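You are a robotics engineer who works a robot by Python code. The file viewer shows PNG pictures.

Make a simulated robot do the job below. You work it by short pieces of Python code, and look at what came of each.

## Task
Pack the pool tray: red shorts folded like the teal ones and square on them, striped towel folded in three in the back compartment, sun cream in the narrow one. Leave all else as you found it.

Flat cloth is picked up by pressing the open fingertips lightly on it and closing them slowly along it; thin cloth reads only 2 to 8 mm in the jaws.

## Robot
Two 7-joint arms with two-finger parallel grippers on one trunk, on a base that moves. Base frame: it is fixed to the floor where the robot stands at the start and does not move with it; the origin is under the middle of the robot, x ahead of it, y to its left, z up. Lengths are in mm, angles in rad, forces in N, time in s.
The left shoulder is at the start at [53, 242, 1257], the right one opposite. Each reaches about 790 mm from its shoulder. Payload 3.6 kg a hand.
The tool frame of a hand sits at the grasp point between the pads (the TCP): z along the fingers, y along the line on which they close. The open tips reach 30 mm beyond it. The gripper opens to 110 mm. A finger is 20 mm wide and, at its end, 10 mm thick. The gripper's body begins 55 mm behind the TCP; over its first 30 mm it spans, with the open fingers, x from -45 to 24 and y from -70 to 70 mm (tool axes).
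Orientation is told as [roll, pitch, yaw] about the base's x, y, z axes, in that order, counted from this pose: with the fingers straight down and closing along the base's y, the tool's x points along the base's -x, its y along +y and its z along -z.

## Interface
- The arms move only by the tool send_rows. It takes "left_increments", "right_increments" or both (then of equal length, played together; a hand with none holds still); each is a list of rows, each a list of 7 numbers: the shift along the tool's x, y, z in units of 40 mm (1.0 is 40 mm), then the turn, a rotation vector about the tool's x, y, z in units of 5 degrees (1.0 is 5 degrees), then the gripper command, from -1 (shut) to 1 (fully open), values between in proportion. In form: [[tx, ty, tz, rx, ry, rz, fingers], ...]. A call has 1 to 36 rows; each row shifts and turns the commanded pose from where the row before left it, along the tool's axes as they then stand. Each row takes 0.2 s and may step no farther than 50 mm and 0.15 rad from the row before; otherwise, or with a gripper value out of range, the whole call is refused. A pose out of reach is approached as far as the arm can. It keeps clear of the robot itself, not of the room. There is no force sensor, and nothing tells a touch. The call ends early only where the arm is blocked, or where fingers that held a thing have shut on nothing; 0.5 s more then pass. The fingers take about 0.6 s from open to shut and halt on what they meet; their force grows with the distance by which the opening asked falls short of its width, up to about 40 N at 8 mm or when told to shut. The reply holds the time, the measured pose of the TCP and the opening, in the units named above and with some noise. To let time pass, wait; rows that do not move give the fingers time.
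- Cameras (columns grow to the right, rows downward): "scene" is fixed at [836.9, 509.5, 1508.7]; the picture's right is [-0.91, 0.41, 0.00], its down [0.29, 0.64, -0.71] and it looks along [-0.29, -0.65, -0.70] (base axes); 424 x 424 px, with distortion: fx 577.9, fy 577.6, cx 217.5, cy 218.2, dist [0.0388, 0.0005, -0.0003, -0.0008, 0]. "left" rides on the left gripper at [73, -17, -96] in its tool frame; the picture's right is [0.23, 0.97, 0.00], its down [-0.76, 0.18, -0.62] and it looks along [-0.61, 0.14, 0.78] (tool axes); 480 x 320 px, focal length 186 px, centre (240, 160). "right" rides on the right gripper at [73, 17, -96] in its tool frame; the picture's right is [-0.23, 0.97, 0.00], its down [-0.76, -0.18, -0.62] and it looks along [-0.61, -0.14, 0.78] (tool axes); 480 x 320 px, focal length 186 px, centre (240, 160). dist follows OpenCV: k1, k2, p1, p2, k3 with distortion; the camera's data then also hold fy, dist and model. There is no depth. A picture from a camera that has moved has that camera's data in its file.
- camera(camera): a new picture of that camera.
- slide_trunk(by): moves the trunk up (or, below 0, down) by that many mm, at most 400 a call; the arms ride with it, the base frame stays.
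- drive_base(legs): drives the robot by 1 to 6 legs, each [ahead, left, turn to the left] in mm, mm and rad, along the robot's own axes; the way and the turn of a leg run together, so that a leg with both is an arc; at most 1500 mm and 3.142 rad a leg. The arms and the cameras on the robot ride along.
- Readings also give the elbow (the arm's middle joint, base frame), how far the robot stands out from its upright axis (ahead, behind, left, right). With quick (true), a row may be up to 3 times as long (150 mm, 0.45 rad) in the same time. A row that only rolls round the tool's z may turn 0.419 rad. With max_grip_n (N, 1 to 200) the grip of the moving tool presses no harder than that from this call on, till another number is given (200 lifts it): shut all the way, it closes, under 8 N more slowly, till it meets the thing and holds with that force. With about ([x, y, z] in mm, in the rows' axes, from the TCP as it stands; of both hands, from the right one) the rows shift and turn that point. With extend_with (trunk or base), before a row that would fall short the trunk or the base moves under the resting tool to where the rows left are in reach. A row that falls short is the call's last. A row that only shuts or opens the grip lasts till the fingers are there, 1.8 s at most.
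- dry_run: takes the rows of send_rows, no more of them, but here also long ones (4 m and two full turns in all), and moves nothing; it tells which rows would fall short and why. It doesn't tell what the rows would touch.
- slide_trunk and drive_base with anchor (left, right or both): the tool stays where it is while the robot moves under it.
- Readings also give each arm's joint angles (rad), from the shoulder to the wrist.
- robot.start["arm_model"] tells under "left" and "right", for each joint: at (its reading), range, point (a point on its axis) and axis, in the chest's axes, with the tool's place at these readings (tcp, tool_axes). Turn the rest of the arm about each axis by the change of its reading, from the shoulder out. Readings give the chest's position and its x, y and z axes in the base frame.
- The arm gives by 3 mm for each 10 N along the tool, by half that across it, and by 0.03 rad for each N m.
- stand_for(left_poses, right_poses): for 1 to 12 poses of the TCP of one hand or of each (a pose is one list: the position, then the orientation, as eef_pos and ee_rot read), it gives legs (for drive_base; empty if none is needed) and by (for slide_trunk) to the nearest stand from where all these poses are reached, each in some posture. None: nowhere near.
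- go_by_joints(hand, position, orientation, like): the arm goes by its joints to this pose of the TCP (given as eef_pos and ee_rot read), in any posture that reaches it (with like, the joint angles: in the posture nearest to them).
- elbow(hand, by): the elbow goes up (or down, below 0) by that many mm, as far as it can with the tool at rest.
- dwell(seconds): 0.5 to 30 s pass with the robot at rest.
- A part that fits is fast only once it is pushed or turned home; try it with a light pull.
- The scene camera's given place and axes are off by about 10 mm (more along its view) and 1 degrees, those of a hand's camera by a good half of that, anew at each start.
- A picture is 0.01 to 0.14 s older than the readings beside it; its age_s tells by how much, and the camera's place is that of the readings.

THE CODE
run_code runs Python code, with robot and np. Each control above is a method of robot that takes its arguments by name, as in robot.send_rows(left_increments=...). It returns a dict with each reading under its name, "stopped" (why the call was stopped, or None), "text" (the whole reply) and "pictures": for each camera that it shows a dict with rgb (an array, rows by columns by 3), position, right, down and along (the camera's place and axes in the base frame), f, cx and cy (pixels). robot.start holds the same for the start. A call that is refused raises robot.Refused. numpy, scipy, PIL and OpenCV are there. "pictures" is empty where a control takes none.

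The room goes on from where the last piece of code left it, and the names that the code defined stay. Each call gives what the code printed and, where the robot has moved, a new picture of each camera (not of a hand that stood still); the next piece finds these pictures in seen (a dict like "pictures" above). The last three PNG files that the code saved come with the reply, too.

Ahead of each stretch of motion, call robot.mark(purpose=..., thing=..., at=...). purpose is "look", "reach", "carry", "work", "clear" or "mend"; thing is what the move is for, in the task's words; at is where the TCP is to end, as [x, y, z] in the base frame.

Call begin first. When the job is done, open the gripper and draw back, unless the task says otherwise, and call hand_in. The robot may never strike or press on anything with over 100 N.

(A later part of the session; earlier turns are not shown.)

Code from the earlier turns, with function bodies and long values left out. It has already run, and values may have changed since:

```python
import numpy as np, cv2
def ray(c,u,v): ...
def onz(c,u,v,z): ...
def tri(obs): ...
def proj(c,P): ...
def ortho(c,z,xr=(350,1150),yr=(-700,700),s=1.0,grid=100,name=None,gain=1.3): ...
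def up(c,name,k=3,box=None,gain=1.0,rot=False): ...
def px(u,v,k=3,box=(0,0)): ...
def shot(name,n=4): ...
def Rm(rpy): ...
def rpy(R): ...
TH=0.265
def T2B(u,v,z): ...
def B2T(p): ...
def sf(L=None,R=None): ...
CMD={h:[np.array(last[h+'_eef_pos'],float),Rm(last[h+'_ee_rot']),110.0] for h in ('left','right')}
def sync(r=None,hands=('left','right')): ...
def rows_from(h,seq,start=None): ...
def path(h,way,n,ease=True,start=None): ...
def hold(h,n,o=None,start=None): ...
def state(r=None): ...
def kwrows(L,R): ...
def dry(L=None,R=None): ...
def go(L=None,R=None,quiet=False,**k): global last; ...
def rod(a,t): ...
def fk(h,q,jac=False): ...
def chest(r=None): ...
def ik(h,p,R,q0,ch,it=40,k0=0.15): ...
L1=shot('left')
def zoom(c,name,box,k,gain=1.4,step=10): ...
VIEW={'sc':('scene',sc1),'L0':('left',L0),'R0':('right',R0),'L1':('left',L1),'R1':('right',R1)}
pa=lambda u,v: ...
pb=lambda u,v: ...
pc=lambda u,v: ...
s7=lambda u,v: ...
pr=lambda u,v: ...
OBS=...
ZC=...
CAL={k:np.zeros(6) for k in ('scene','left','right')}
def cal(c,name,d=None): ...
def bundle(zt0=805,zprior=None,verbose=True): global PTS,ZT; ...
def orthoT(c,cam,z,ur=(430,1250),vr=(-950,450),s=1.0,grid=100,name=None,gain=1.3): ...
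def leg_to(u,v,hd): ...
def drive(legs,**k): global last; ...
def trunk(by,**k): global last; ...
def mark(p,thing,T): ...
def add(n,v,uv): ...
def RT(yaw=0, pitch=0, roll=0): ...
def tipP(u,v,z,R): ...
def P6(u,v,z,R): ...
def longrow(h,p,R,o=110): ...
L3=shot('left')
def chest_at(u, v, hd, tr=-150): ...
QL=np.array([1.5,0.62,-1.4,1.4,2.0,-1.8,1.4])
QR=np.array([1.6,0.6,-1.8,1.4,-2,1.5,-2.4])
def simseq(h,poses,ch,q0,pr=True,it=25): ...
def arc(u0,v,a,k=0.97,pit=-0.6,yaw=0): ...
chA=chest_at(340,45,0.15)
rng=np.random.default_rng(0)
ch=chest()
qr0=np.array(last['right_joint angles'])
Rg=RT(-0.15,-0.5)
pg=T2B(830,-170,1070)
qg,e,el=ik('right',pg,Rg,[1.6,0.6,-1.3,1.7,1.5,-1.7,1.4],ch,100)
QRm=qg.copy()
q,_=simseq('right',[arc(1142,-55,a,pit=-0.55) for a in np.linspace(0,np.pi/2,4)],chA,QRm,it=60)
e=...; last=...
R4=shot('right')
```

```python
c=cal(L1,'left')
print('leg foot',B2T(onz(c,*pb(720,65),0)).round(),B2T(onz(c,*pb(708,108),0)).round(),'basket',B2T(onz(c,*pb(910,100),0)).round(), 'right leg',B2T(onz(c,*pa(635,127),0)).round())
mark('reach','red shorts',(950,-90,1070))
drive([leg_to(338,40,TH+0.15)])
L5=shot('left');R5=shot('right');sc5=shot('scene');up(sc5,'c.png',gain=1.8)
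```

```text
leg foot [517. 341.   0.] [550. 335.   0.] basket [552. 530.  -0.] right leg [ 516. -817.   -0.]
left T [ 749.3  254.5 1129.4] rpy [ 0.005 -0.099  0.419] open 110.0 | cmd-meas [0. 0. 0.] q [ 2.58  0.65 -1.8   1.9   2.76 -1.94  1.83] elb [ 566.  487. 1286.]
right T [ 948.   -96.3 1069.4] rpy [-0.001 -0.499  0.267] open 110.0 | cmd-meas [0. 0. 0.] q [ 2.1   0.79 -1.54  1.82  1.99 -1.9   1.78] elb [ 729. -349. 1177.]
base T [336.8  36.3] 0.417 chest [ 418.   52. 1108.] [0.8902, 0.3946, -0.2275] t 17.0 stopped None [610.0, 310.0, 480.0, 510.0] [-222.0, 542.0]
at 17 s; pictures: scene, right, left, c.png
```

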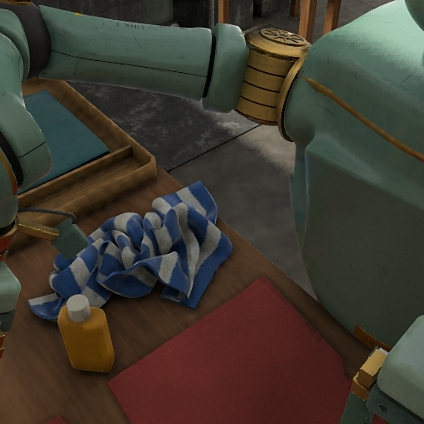

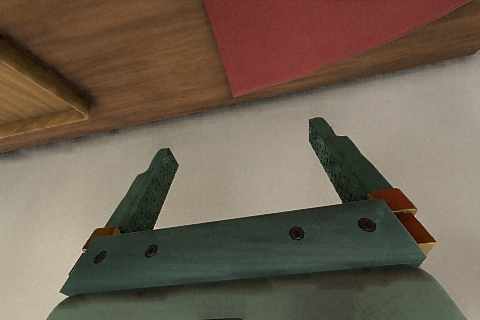

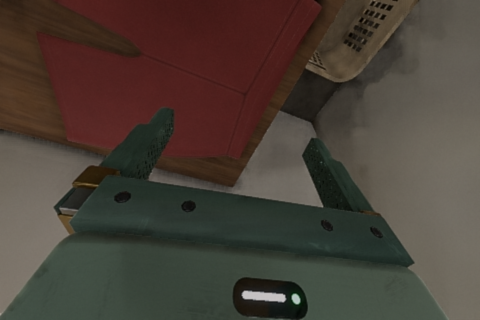

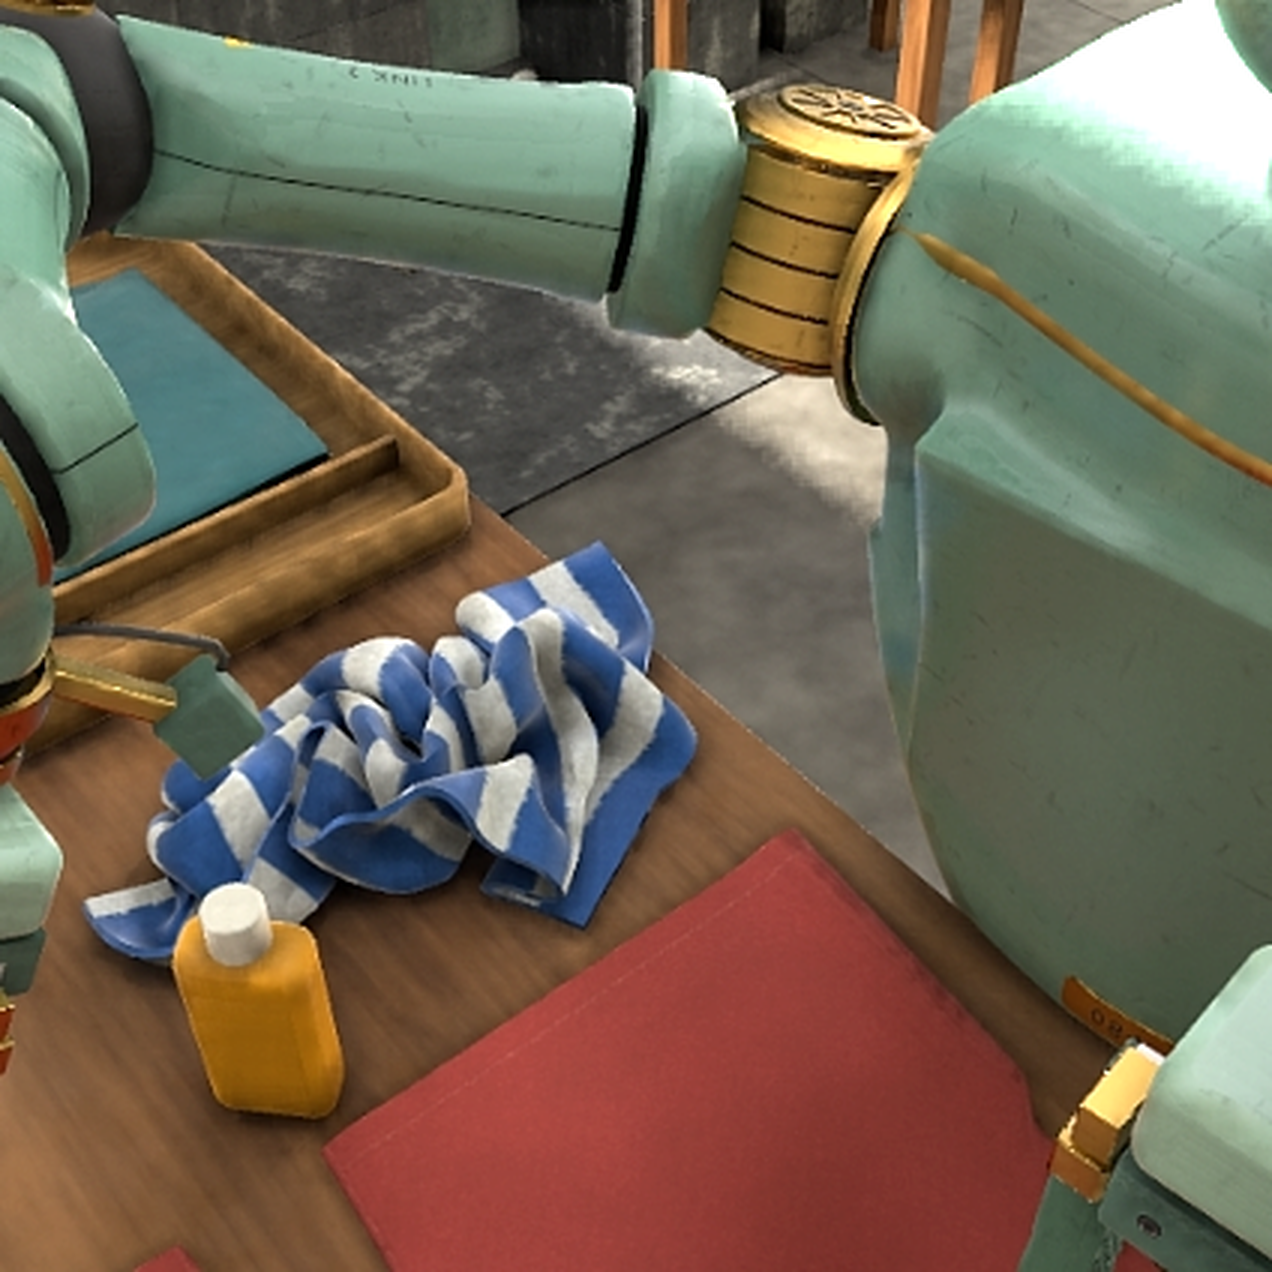

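```python
def refine(c,uv,w=3):
    g=cv2.cvtColor(c['rgb'],cv2.COLOR_RGB2LAB)[...,1].astype(np.float32)
    p=np.array([[uv]],np.float32);cv2.cornerSubPix(g,p,(w,w),(-1,-1),(3,30,0.01));return p[0,0]
for nm,c,cam,uv in [('R4',R4,'right',pr(583,617)),('R5',R5,'right',(233.5,97)),('L5',L5,'left',(68,139))]:
    print(nm,uv,refine(c,uv),B2T(onz(cal(c,cam),*uv,ZT+3)).round(1))
orthoT(L5,'left',ZT+3,ur=(780,1220),vr=(-200,420),s=2,grid=50,name='a.png',gain=1.8);orthoT(R5,'right',ZT+3,ur=(780,1220),vr=(-200,420),s=2,grid=50,name='b.png');
RG=RT(0,-0.55)
Lw=path('left',[(tipP(990,305,900,RG),RG,70),(tipP(1022,310,838,RG),RG,60)],12)
Rw=path('right',[(tipP(1105,-82,900,RG),RG,70),(tipP(1132,-82,838,RG),RG,60)],12)
dry(Lw,Rw)
```

```text
R4 (285.0, 113.66666666666667) [285.84018  113.865135] [1170.9 -125.9  804.7]
R5 (233.5, 97) [233.26747  96.37678] [1169.2 -124.4  804.7]
L5 (68, 139) [ 66.66509 139.0882 ] [1162.7 -131.1  804.7]
every row is in reach
at 17 s; pictures: scene, a.png, b.png
```

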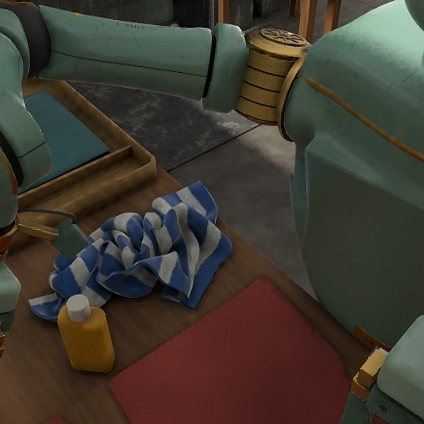

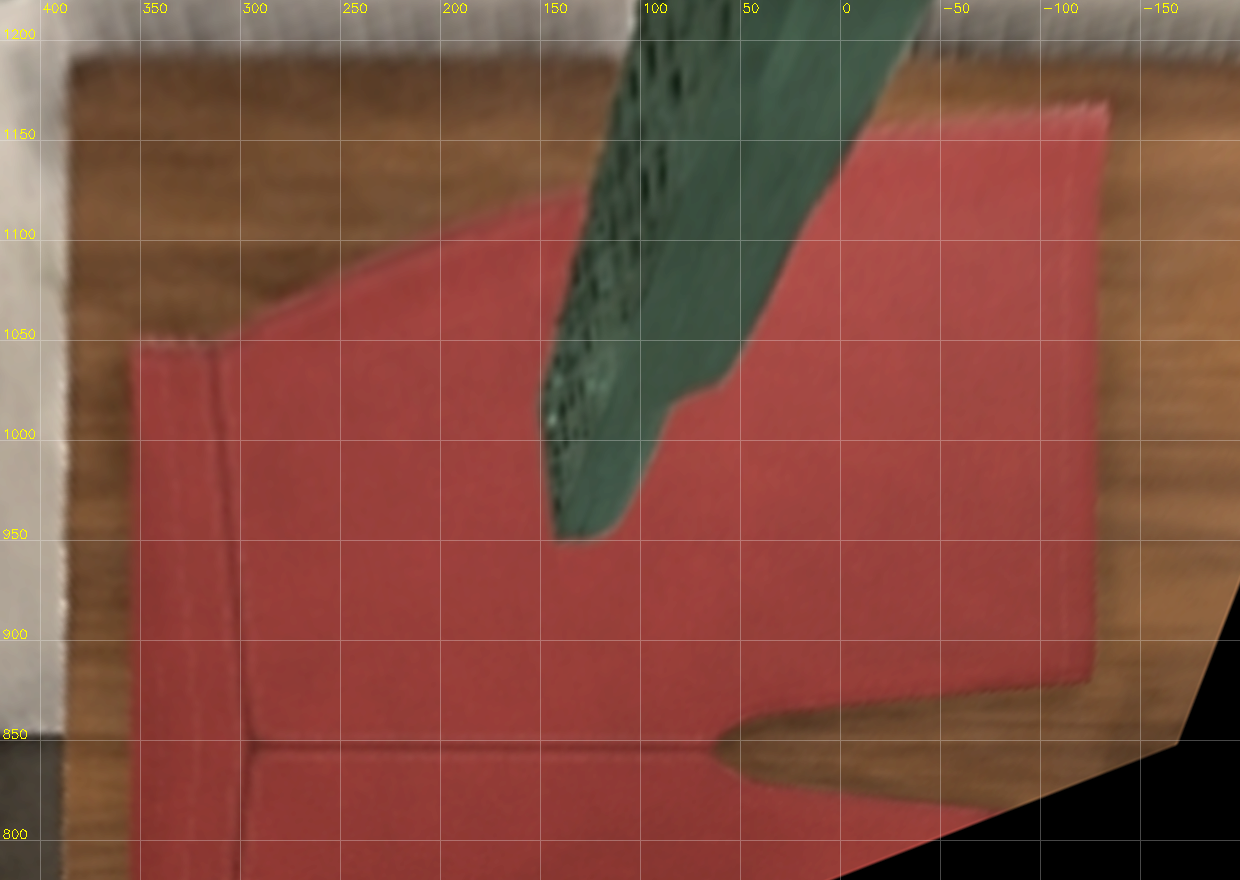

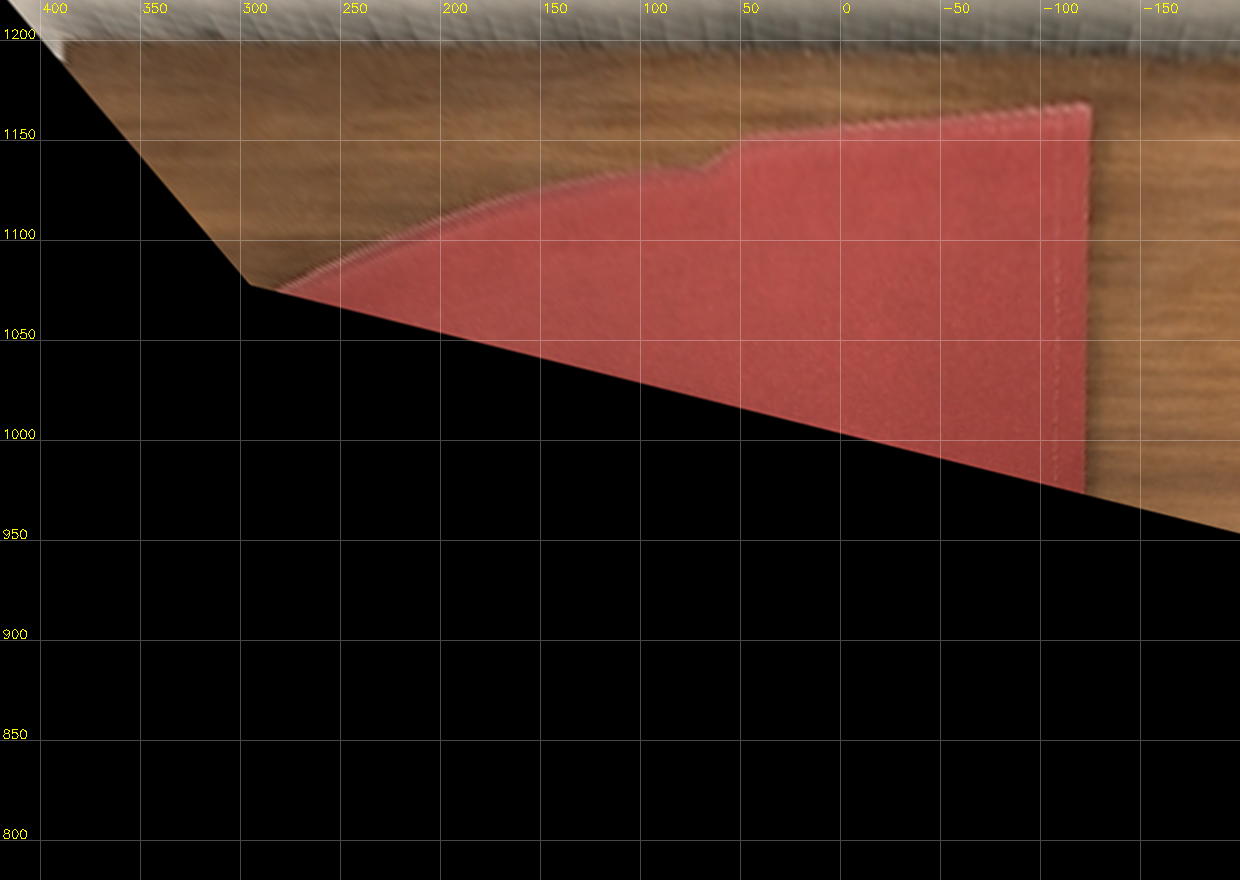

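```python
Lw=path('left',[(tipP(995,305,900,RG),RG,70),(tipP(1026,311,836,RG),RG,60)],13)
Rw=path('right',[(tipP(1110,-82,900,RG),RG,70),(tipP(1140,-82,836,RG),RG,60)],13)
mark('reach','red shorts',(1130,-82,860))
go(Lw,Rw)
L6=shot('left');R6=shot('right');up(L6,'a.png',rot=True,gain=1.5);up(R6,'b.png',rot=True,gain=1.3)
```

```text
left T [1009.3  310.9  862.8] rpy [ 0.002 -0.548  0.265] open 61.4 | cmd-meas [ 1.   0.4 -1.2] q [ 1.71  0.49 -1.69  1.28  1.47 -1.15  1.11] elb [ 665.  458. 1076.]
right T [1123.3  -83.1  862.8] rpy [ 0.    -0.549  0.264] open 60.0 | cmd-meas [ 0.6  1.3 -1.2] q [ 1.62  0.4  -1.48  0.91  1.4  -1.25  1.12] elb [ 779. -235. 1054.]
base T [336.8  36.3] 0.417 chest [ 418.   52. 1108.] [0.8903, 0.3946, -0.2273] t 20.6 stopped None [790.0, 310.0, 430.0, 400.0] [-222.0, 542.0]
at 21 s; pictures: scene, right, left, a.png, b.png
```

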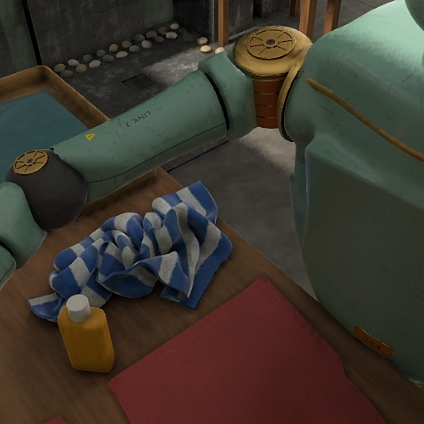

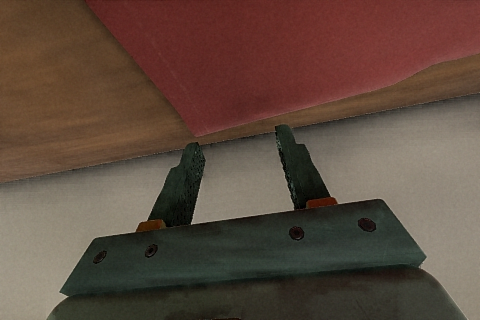

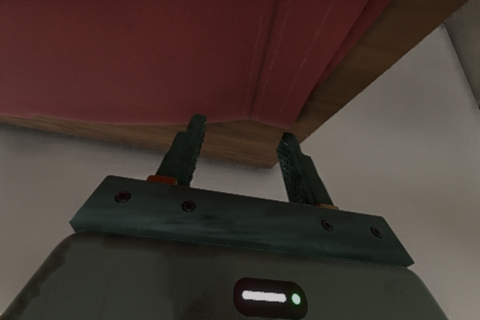

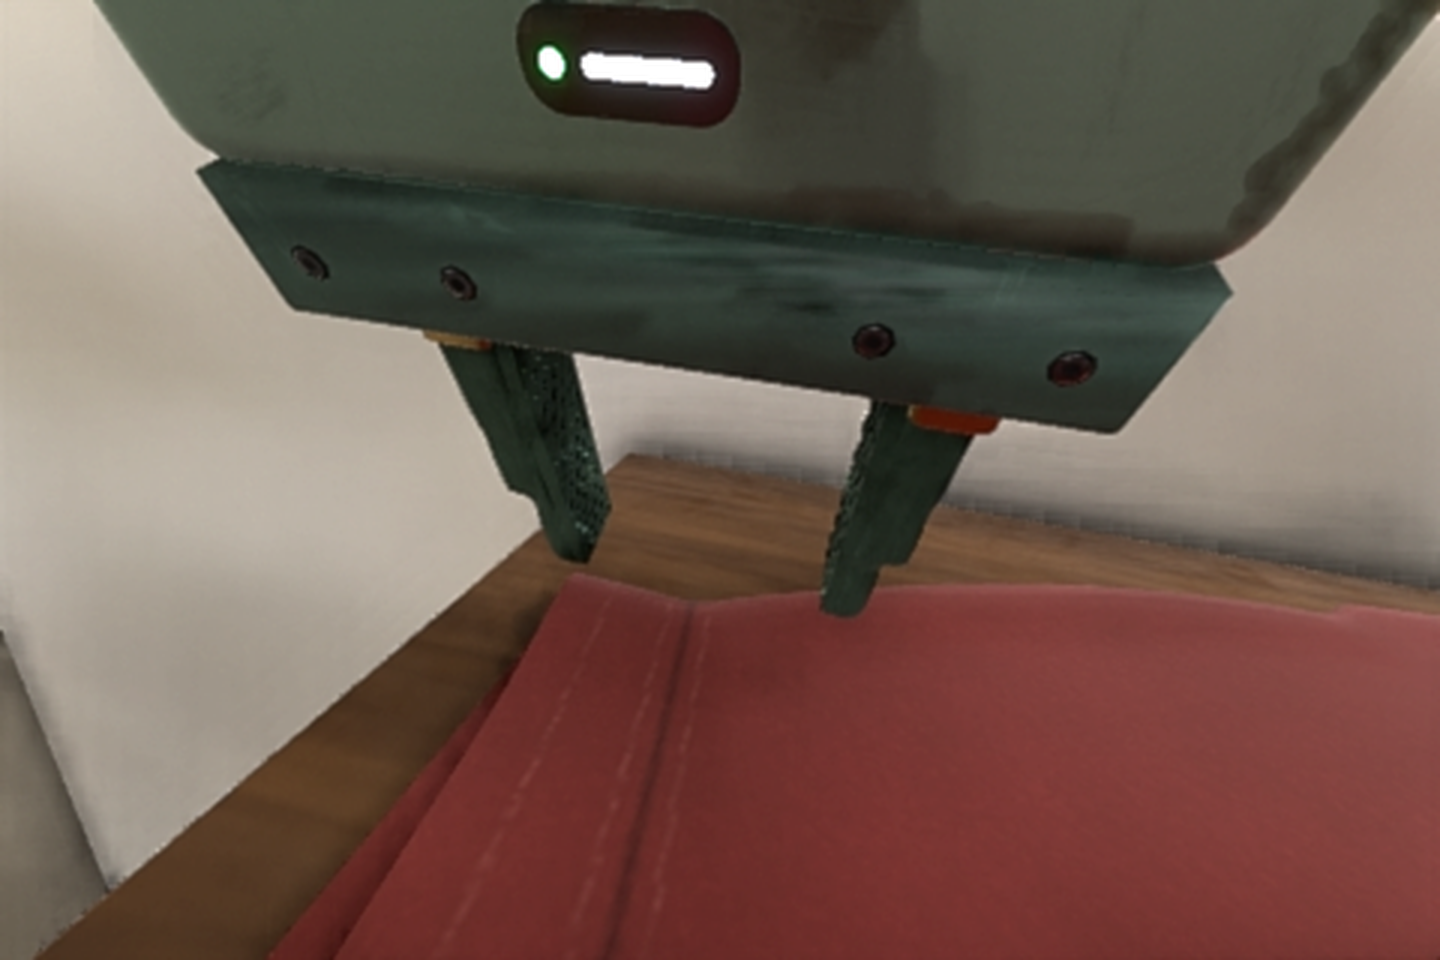

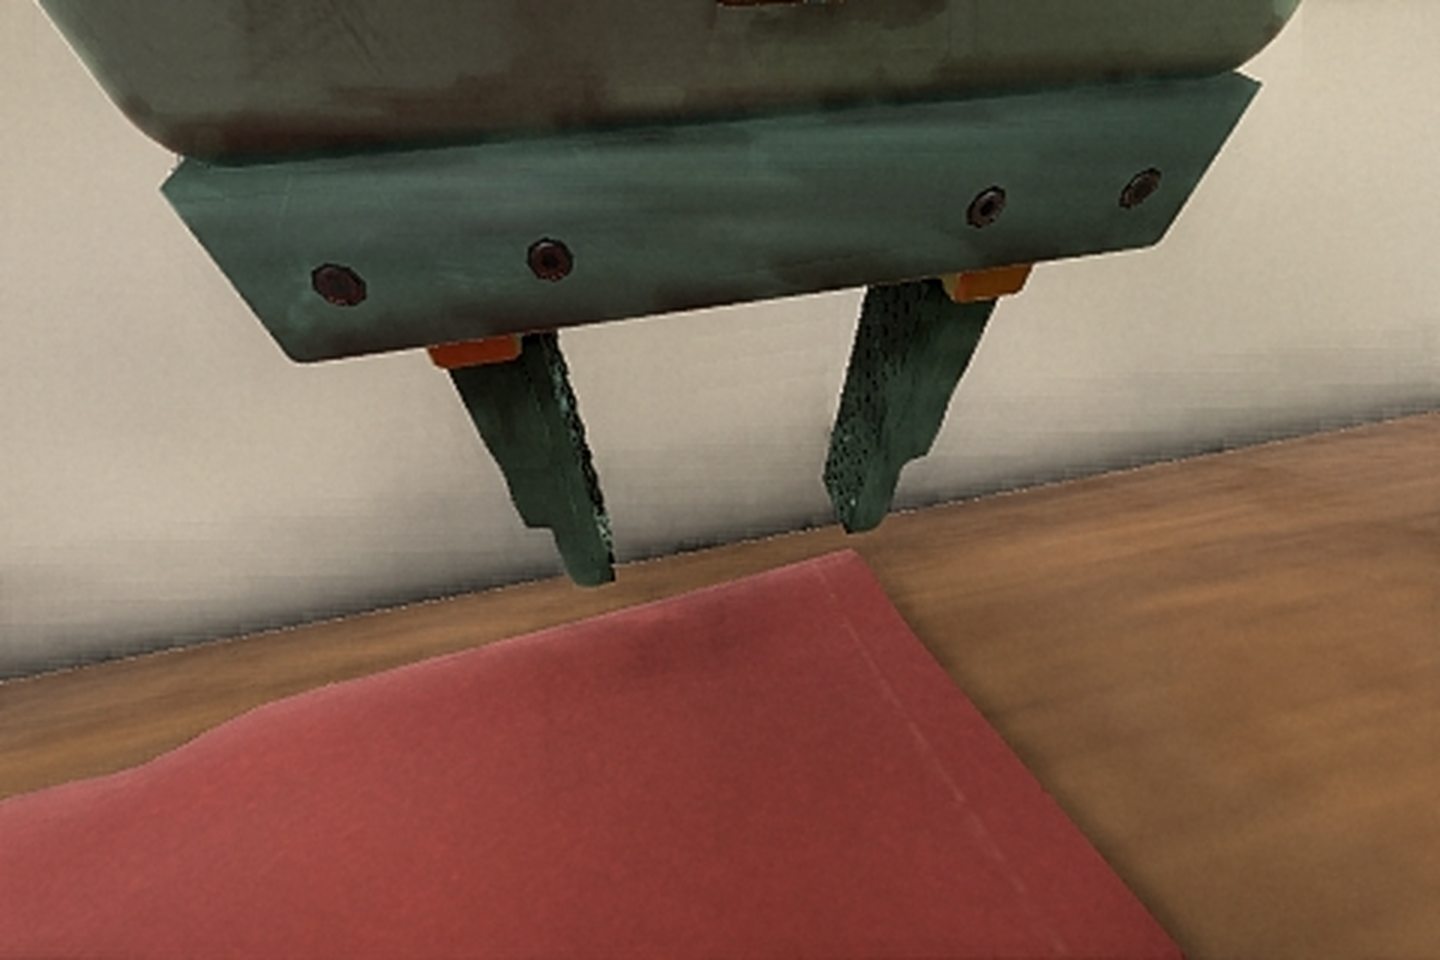

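```python
VIEW.update(L5=('left',L5),R4=('right',R4),R5=('right',R5),L6=('left',L6),R6=('right',R6),L3=('left',L3))
add('hemF','R4',(285.5,113.8));add('hemF','R5',(233.3,96.6));add('hemF','R6',pr(851,549));add('hemF','L5',(67,139));OBS['hemF'].pop('L1',None)
add('waistF','L6',pr(573,573));add('waistF','L2',pr(657,521));add('waistF','L5',tuple(refine(L5,(238,158))));ZC['waistF']=('t',4)
add('tabFL','L6',pr(631,453));add('tabFL','L2',pr(668,447));ZC['tabFL']=('t',0)
add('hemFi','L5',tuple(refine(L5,(37,32))));add('hemFi','L3',tuple(refine(L3,(94,97))))
bundle(verbose=False);print(ZT,{k:(v[:3].round(1),np.degrees(v[3:]).round(2)) for k,v in CAL.items()})
for n in ('hemF','waistF','tabFL','hemN','hemNi','waistN','crotch','tealNL','tealFL','tealNR','cap'):print(n,B2T(PTS[n]).round(1))
def tool(h,r=None):
    r=r or last;return np.array(r[h+'_eef_pos'],float),Rm(r[h+'_ee_rot'])
for h,c,obs in (('right',R6,[(613,580),(847,532)]),('left',L6,[(588,561),(822,609)])):
    p,R=tool(h)
    for cc,nm in ((c,'raw'),(cal(c,h),'cal')):
        print(h,nm,[ (np.array([1439,959])-((proj(cc,p+R@[10,y,30])+.5)*3-.5)).round() for y in (30,-30)],obs)
```

```text
806.3367775572931 {'scene': (array([2. , 4.7, 7. ]), array([-0.48, -0.16,  0.49])), 'left': (array([ -1.9,   2.4, -12.3]), array([-0.04, -0.26,  0.38])), 'right': (array([ 2.2, -8.5, -7. ]), array([ 0.05,  0.22, -0.29]))}
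hemF [1158.1 -125.9  810.4]
waistF [1042.   359.3  810.8]
tabFL [1186.3  388.8  806. ]
hemN [ 526.8 -121.1  810.1]
hemNi [ 807.4 -122.6  807.8]
waistN [647.7 360.6 810.8]
crotch [843.8  65.6 808.4]
tealNL [ 551.  -525.3  822.8]
tealFL [ 814.9 -525.6  821.7]
tealNR [ 543.  -794.9  821.6]
cap [ 804.  -161.7  939.2]
right raw [array([604., 616.]), array([838., 566.])] [(613, 580), (847, 532)]
right cal [array([620., 574.]), array([842., 530.])] [(613, 580), (847, 532)]
left raw [array([595., 565.]), array([830., 615.])] [(588, 561), (822, 609)]
left cal [array([596., 568.]), array([811., 613.])] [(588, 561), (822, 609)]
at 21 s; pictures: none, as the robot has not moved
```

```python
def tipT(h,r=None):
    p,R=tool(h,r);return B2T(p+30*R[:,2])
def ctip(h): return B2T(CMD[h][0]+30*CMD[h][1][:,2])
def show():
    for h in ('left','right'):print(h,'tip',tipT(h).round(1),'cmd',ctip(h).round(1),'open',last[h+'_opening'],'rpy',np.round(last[h+'_ee_rot'],3))
def rest(n=2):
    global last
    last=robot.camera(camera='scene')
Lw=path('left',[(tipP(1030,313,811,RG),RG,60)],5)
Rw=path('right',[(tipP(1145,-80,811,RG),RG,60)],5)
mark('reach','red shorts',(1130,-80,836))
go(Lw+hold('left',1,start=Lw[-1]),Rw+hold('right',1,start=Rw[-1]),quiet=True);show()
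L7=shot('left');R7=shot('right');up(L7,'a.png',rot=True,gain=1.6,k=5,box=(130,40,370,200));up(R7,'b.png',rot=True,gain=1.4,k=5,box=(120,40,360,200))
```

```text
left tip [1028.8  312.9  811.9] cmd [1030.  313.  811.] open 58.3 rpy [ 0.    -0.55   0.267]
right tip [1144.8  -80.6  812.1] cmd [1145.  -80.  811.] open 60.0 rpy [ 0.002 -0.549  0.264]
at 23 s; pictures: scene, right, left, a.png, b.png
```

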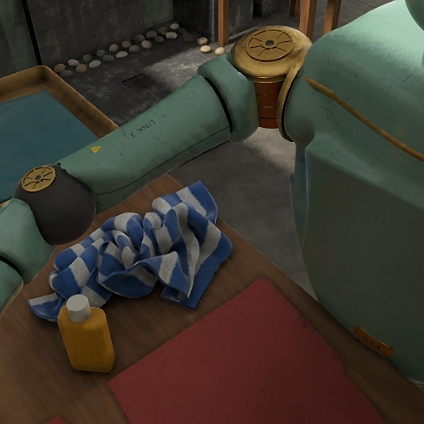

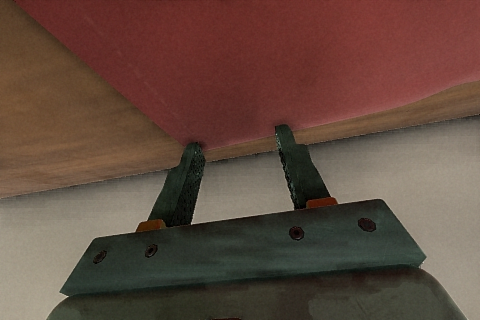

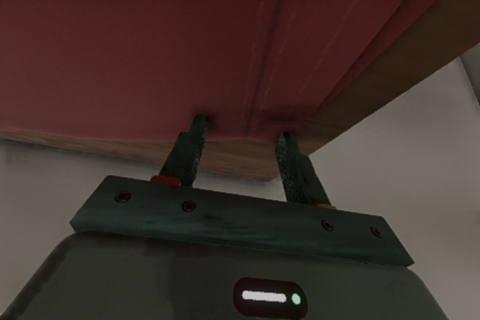

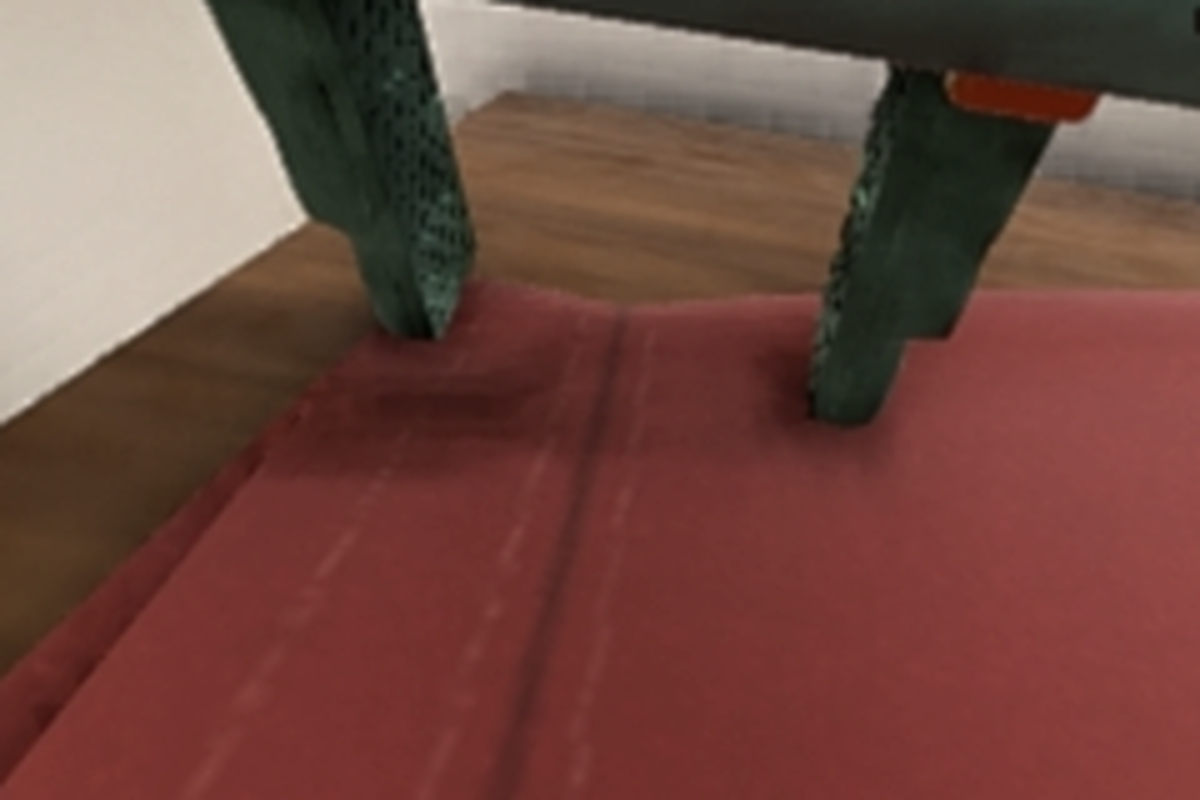

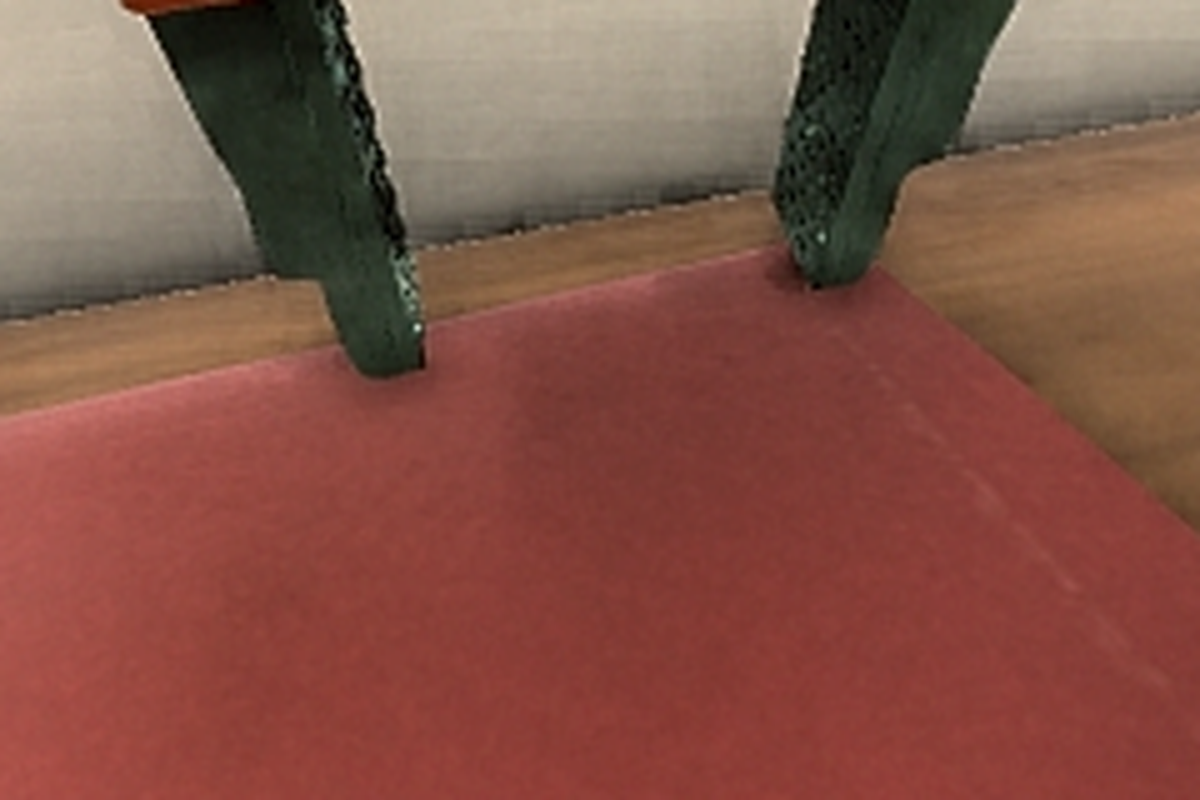

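```python
def press(hands,step=3.0,thr=2.2,zmin=795,maxn=5):
    for i in range(maxn):
        todo=[h for h in hands if tipT(h)[2]-ctip(h)[2]<thr and ctip(h)[2]-step>=zmin]
        if not todo:break
        kw={}
        for h in todo:
            s=(CMD[h][0]-[0,0,step],CMD[h][1],CMD[h][2]);kw['L' if h=='left' else 'R']=[s,s]
        go(quiet=True,**kw);show()
press(['left','right'],maxn=3)
L7=shot('left');R7=shot('right');up(L7,'a.png',rot=True,gain=1.6,k=5,box=(130,40,370,200));up(R7,'b.png',rot=True,gain=1.4,k=5,box=(120,40,360,200))
```

```text
left tip [1029.1  312.5  811.4] cmd [1030.  313.  808.] open 58.3 rpy [ 0.003 -0.553  0.265]
right tip [1144.3  -80.7  811.4] cmd [1145.  -80.  808.] open 60.0 rpy [ 0.003 -0.553  0.262]
at 23 s; pictures: scene, a.png, b.png
```

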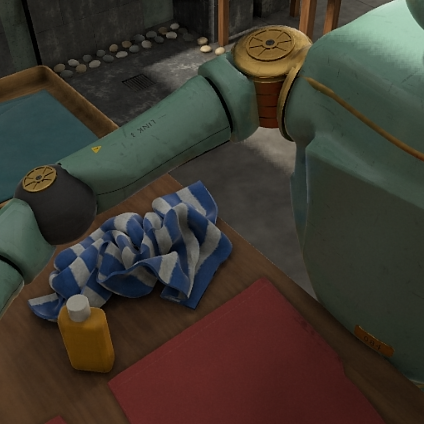

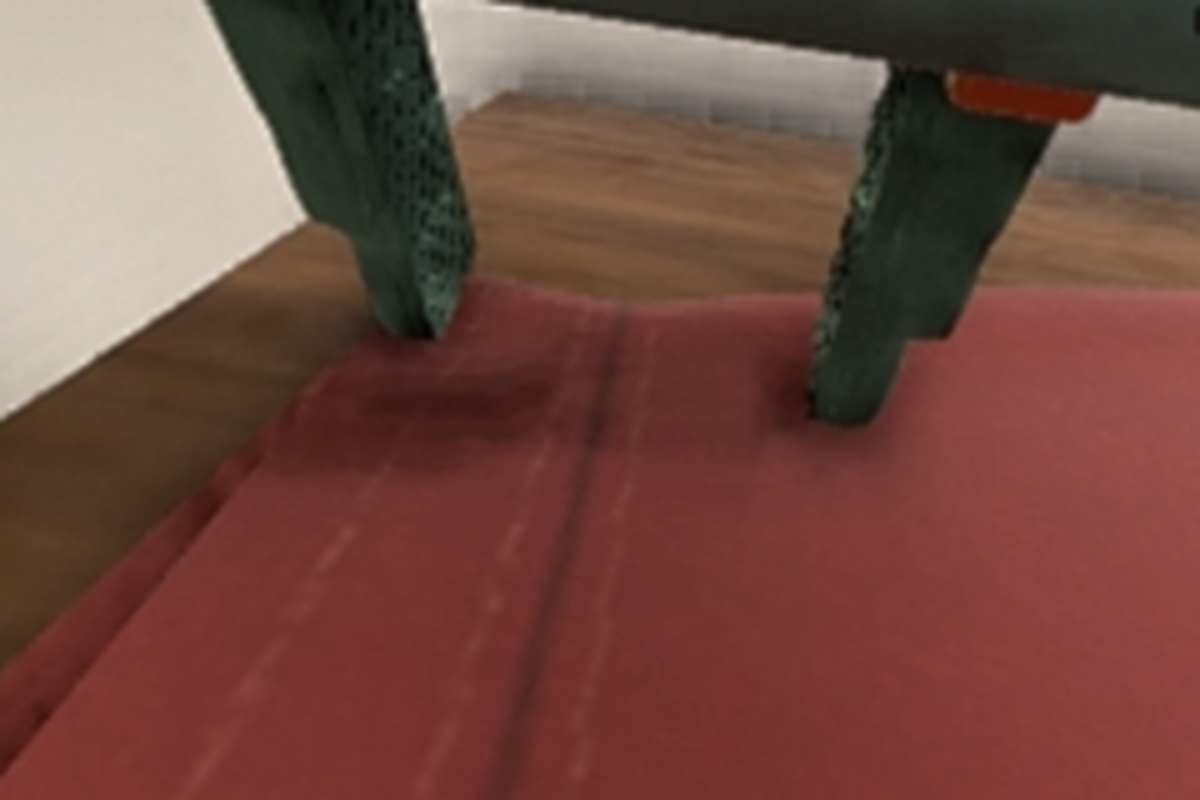

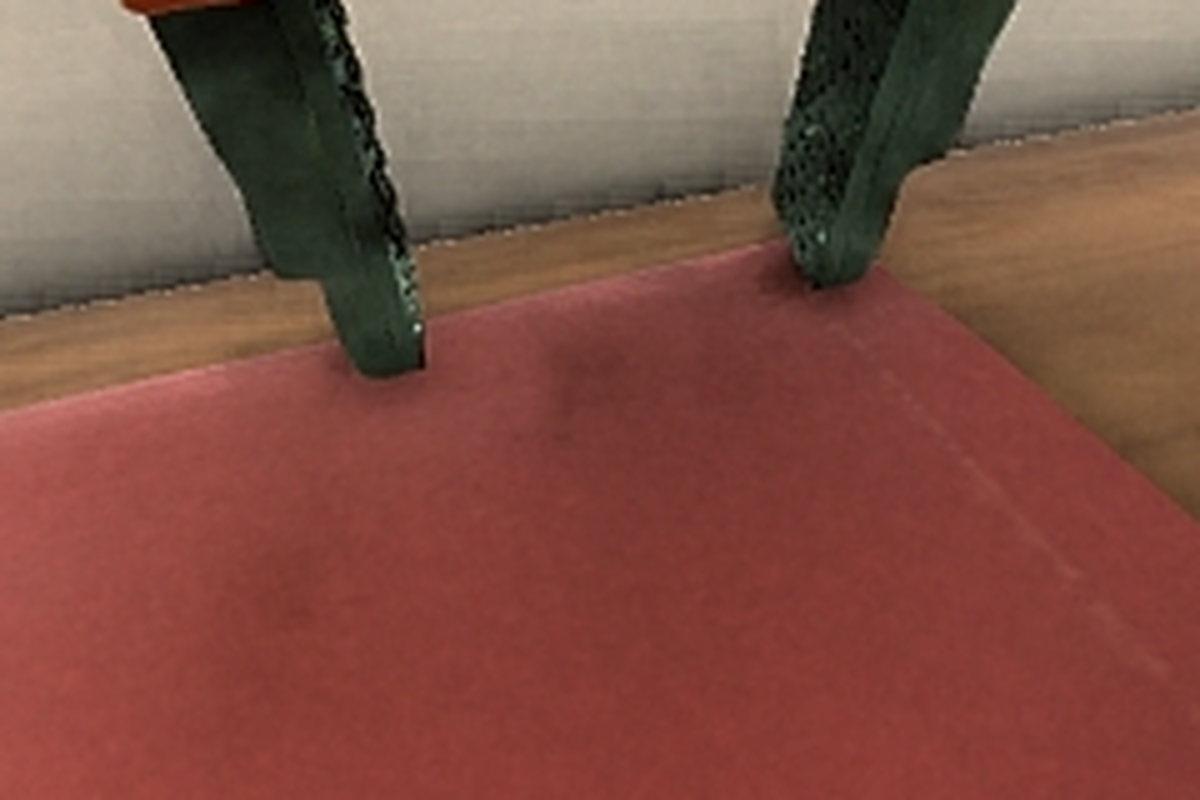

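```python
def closing(h,shiftT,o0,n=8,dz=0,o1=0):
    p,R,_=CMD[h];d=T2B(*shiftT);out=[]
    for i in range(1,n+1):
        s=i/n;out.append((p+d*s+[0,0,dz*min(1,i/2)],R,o0+(o1-o0)*s))
    return out+[out[-1]]*2
mark('work','red shorts',(1130,-55,836))
go(closing('left',(0,-25,0),60,dz=1.2),closing('right',(0,25,0),60,dz=1.2),quiet=True);show()
L8=shot('left');R8=shot('right');up(L8,'a.png',rot=True,gain=1.6,k=4,box=(80,0,400,200));up(R8,'b.png',rot=True,gain=1.4,k=4,box=(80,0,400,200))
```

```text
left tip [1028.9  288.   812.4] cmd [1030.   288.   809.2] open 5.5 rpy [ 0.003 -0.553  0.264]
right tip [1143.9  -56.4  811.8] cmd [1145.   -55.   809.2] open 4.0 rpy [-0.003 -0.548  0.269]
at 26 s; pictures: scene, right, left, a.png, b.png
```

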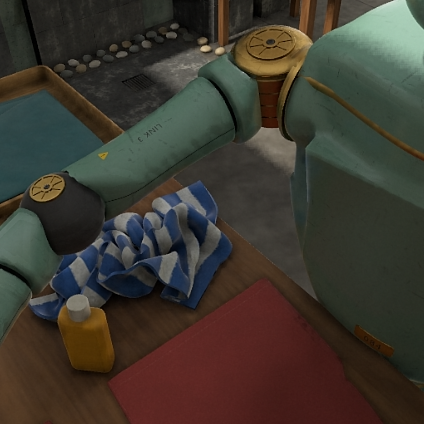

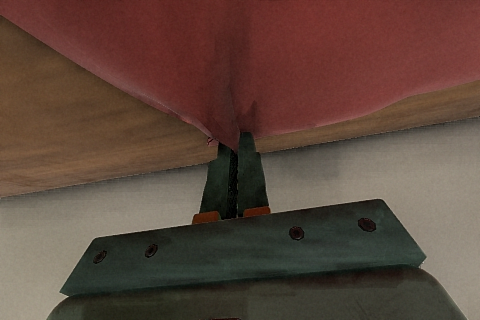

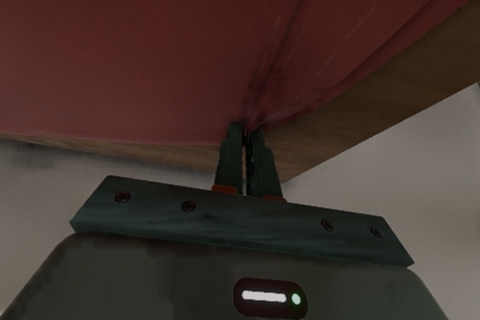

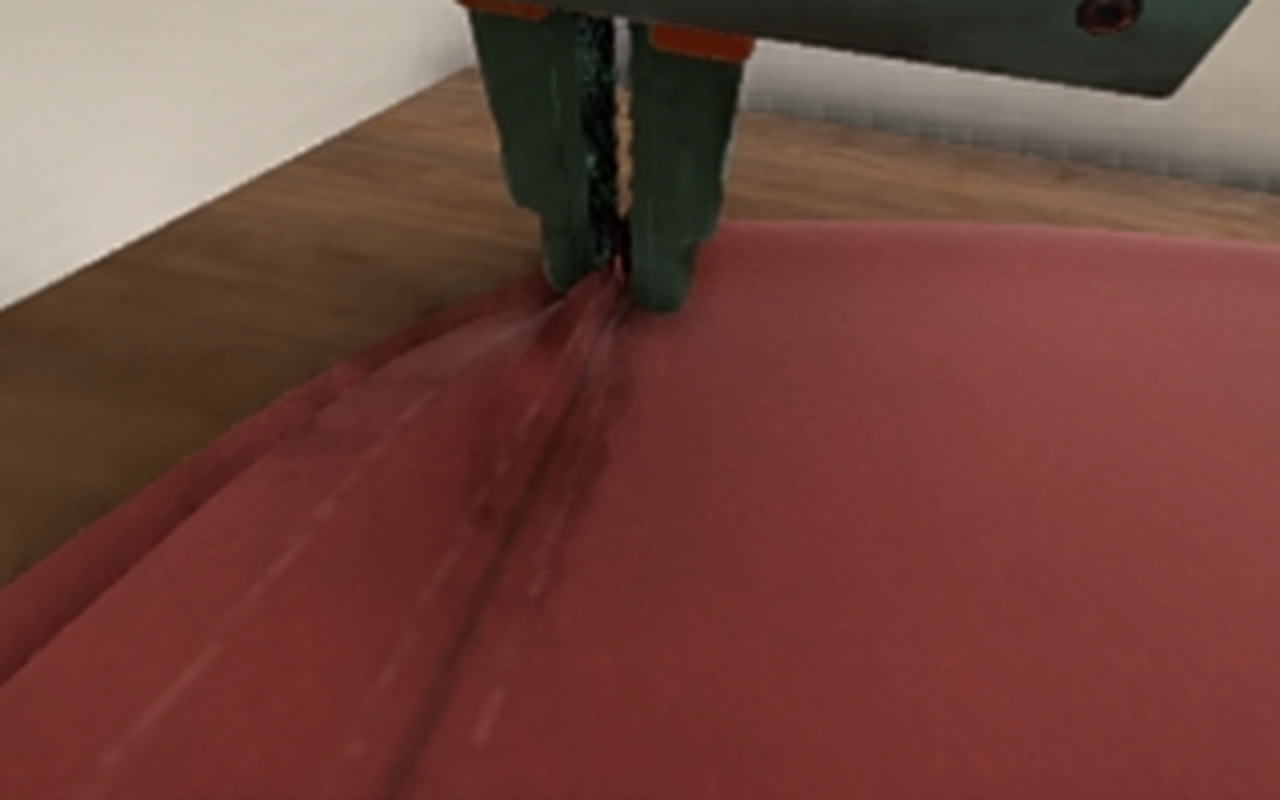

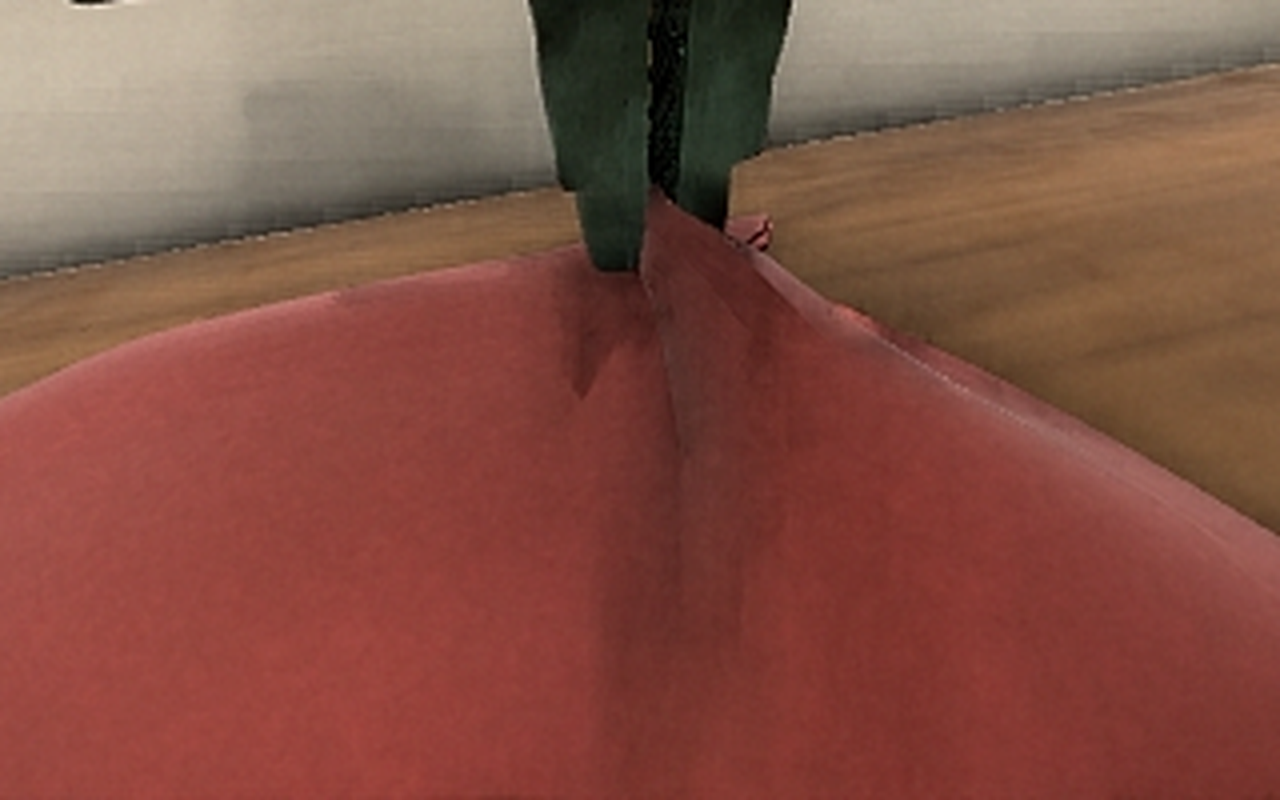

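```python
SE=845
def arcseq(u0,v0,v1,a0,a1,n,k0,k1,p0,p1,z0=812):
    t=np.arange(1,n+1)/n;a=0.2;vv=1/(1-a)
    t=np.where(t<a,vv*t*t/(2*a),np.where(t>1-a,1-vv*(1-t)**2/(2*a),vv*(t-a/2)));out=[]
    for s in t:
        an=a0+(a1-a0)*s;r=(u0-SE)*(k0+(k1-k0)*s);R=RT(0,p0+(p1-p0)*s)
        out.append((tipP(SE+r*np.cos(an),v0+(v1-v0)*s,z0+r*np.sin(an),R),R,0))
    return out
A1=np.radians(82)
Lw=arcseq(1030,288,290,0,A1,17,1,0.95,-0.55,-0.65);Rw=arcseq(1145,-55,-57,0,A1,17,1,0.95,-0.55,-0.65)
d=dry(Lw,Rw)
if 'every row' in d['text']:
    mark('work','red shorts',(867,-57,1118))
    go(Lw,Rw);show()
    L9=shot('left');R9=shot('right');sc9=shot('scene');up(L9,'a.png',rot=True,gain=1.6,k=2);up(R9,'b.png',rot=True,gain=1.4,k=2);up(sc9,'c.png',gain=1.8,k=2)
```

```text
every row is in reach
left T [ 850.5  289.9 1010.4] rpy [-0.002 -0.649  0.267] open 4.6 | cmd-meas [ 0.7  0.3 -0.5] q [ 2.07  0.84 -1.69  2.14  1.62 -1.54  1.68] elb [ 586.  538. 1163.]
right T [ 865.4  -56.5 1118.4] rpy [ 0.002 -0.649  0.264] open 4.0 | cmd-meas [ 1.2 -0.2 -0.3] q [ 2.3   0.75 -1.56  2.11  2.09 -2.01  2.15] elb [ 717. -341. 1224.]
base T [336.8  36.3] 0.417 chest [ 418.   52. 1109.] [0.8904, 0.3946, -0.227] t 29.5 stopped None [570.0, 310.0, 520.0, 490.0] [-222.0, 542.0]
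left tip [868.6 289.8 986.5] cmd [869.5 290.  986. ] open 4.6 rpy [-0.002 -0.649  0.267]
right tip [ 883.5  -56.5 1094.5] cmd [ 884.7  -57.  1094.2] open 4.0 rpy [ 0.002 -0.649  0.264]
at 30 s; pictures: scene, right, left, a.png, b.png, c.png
```

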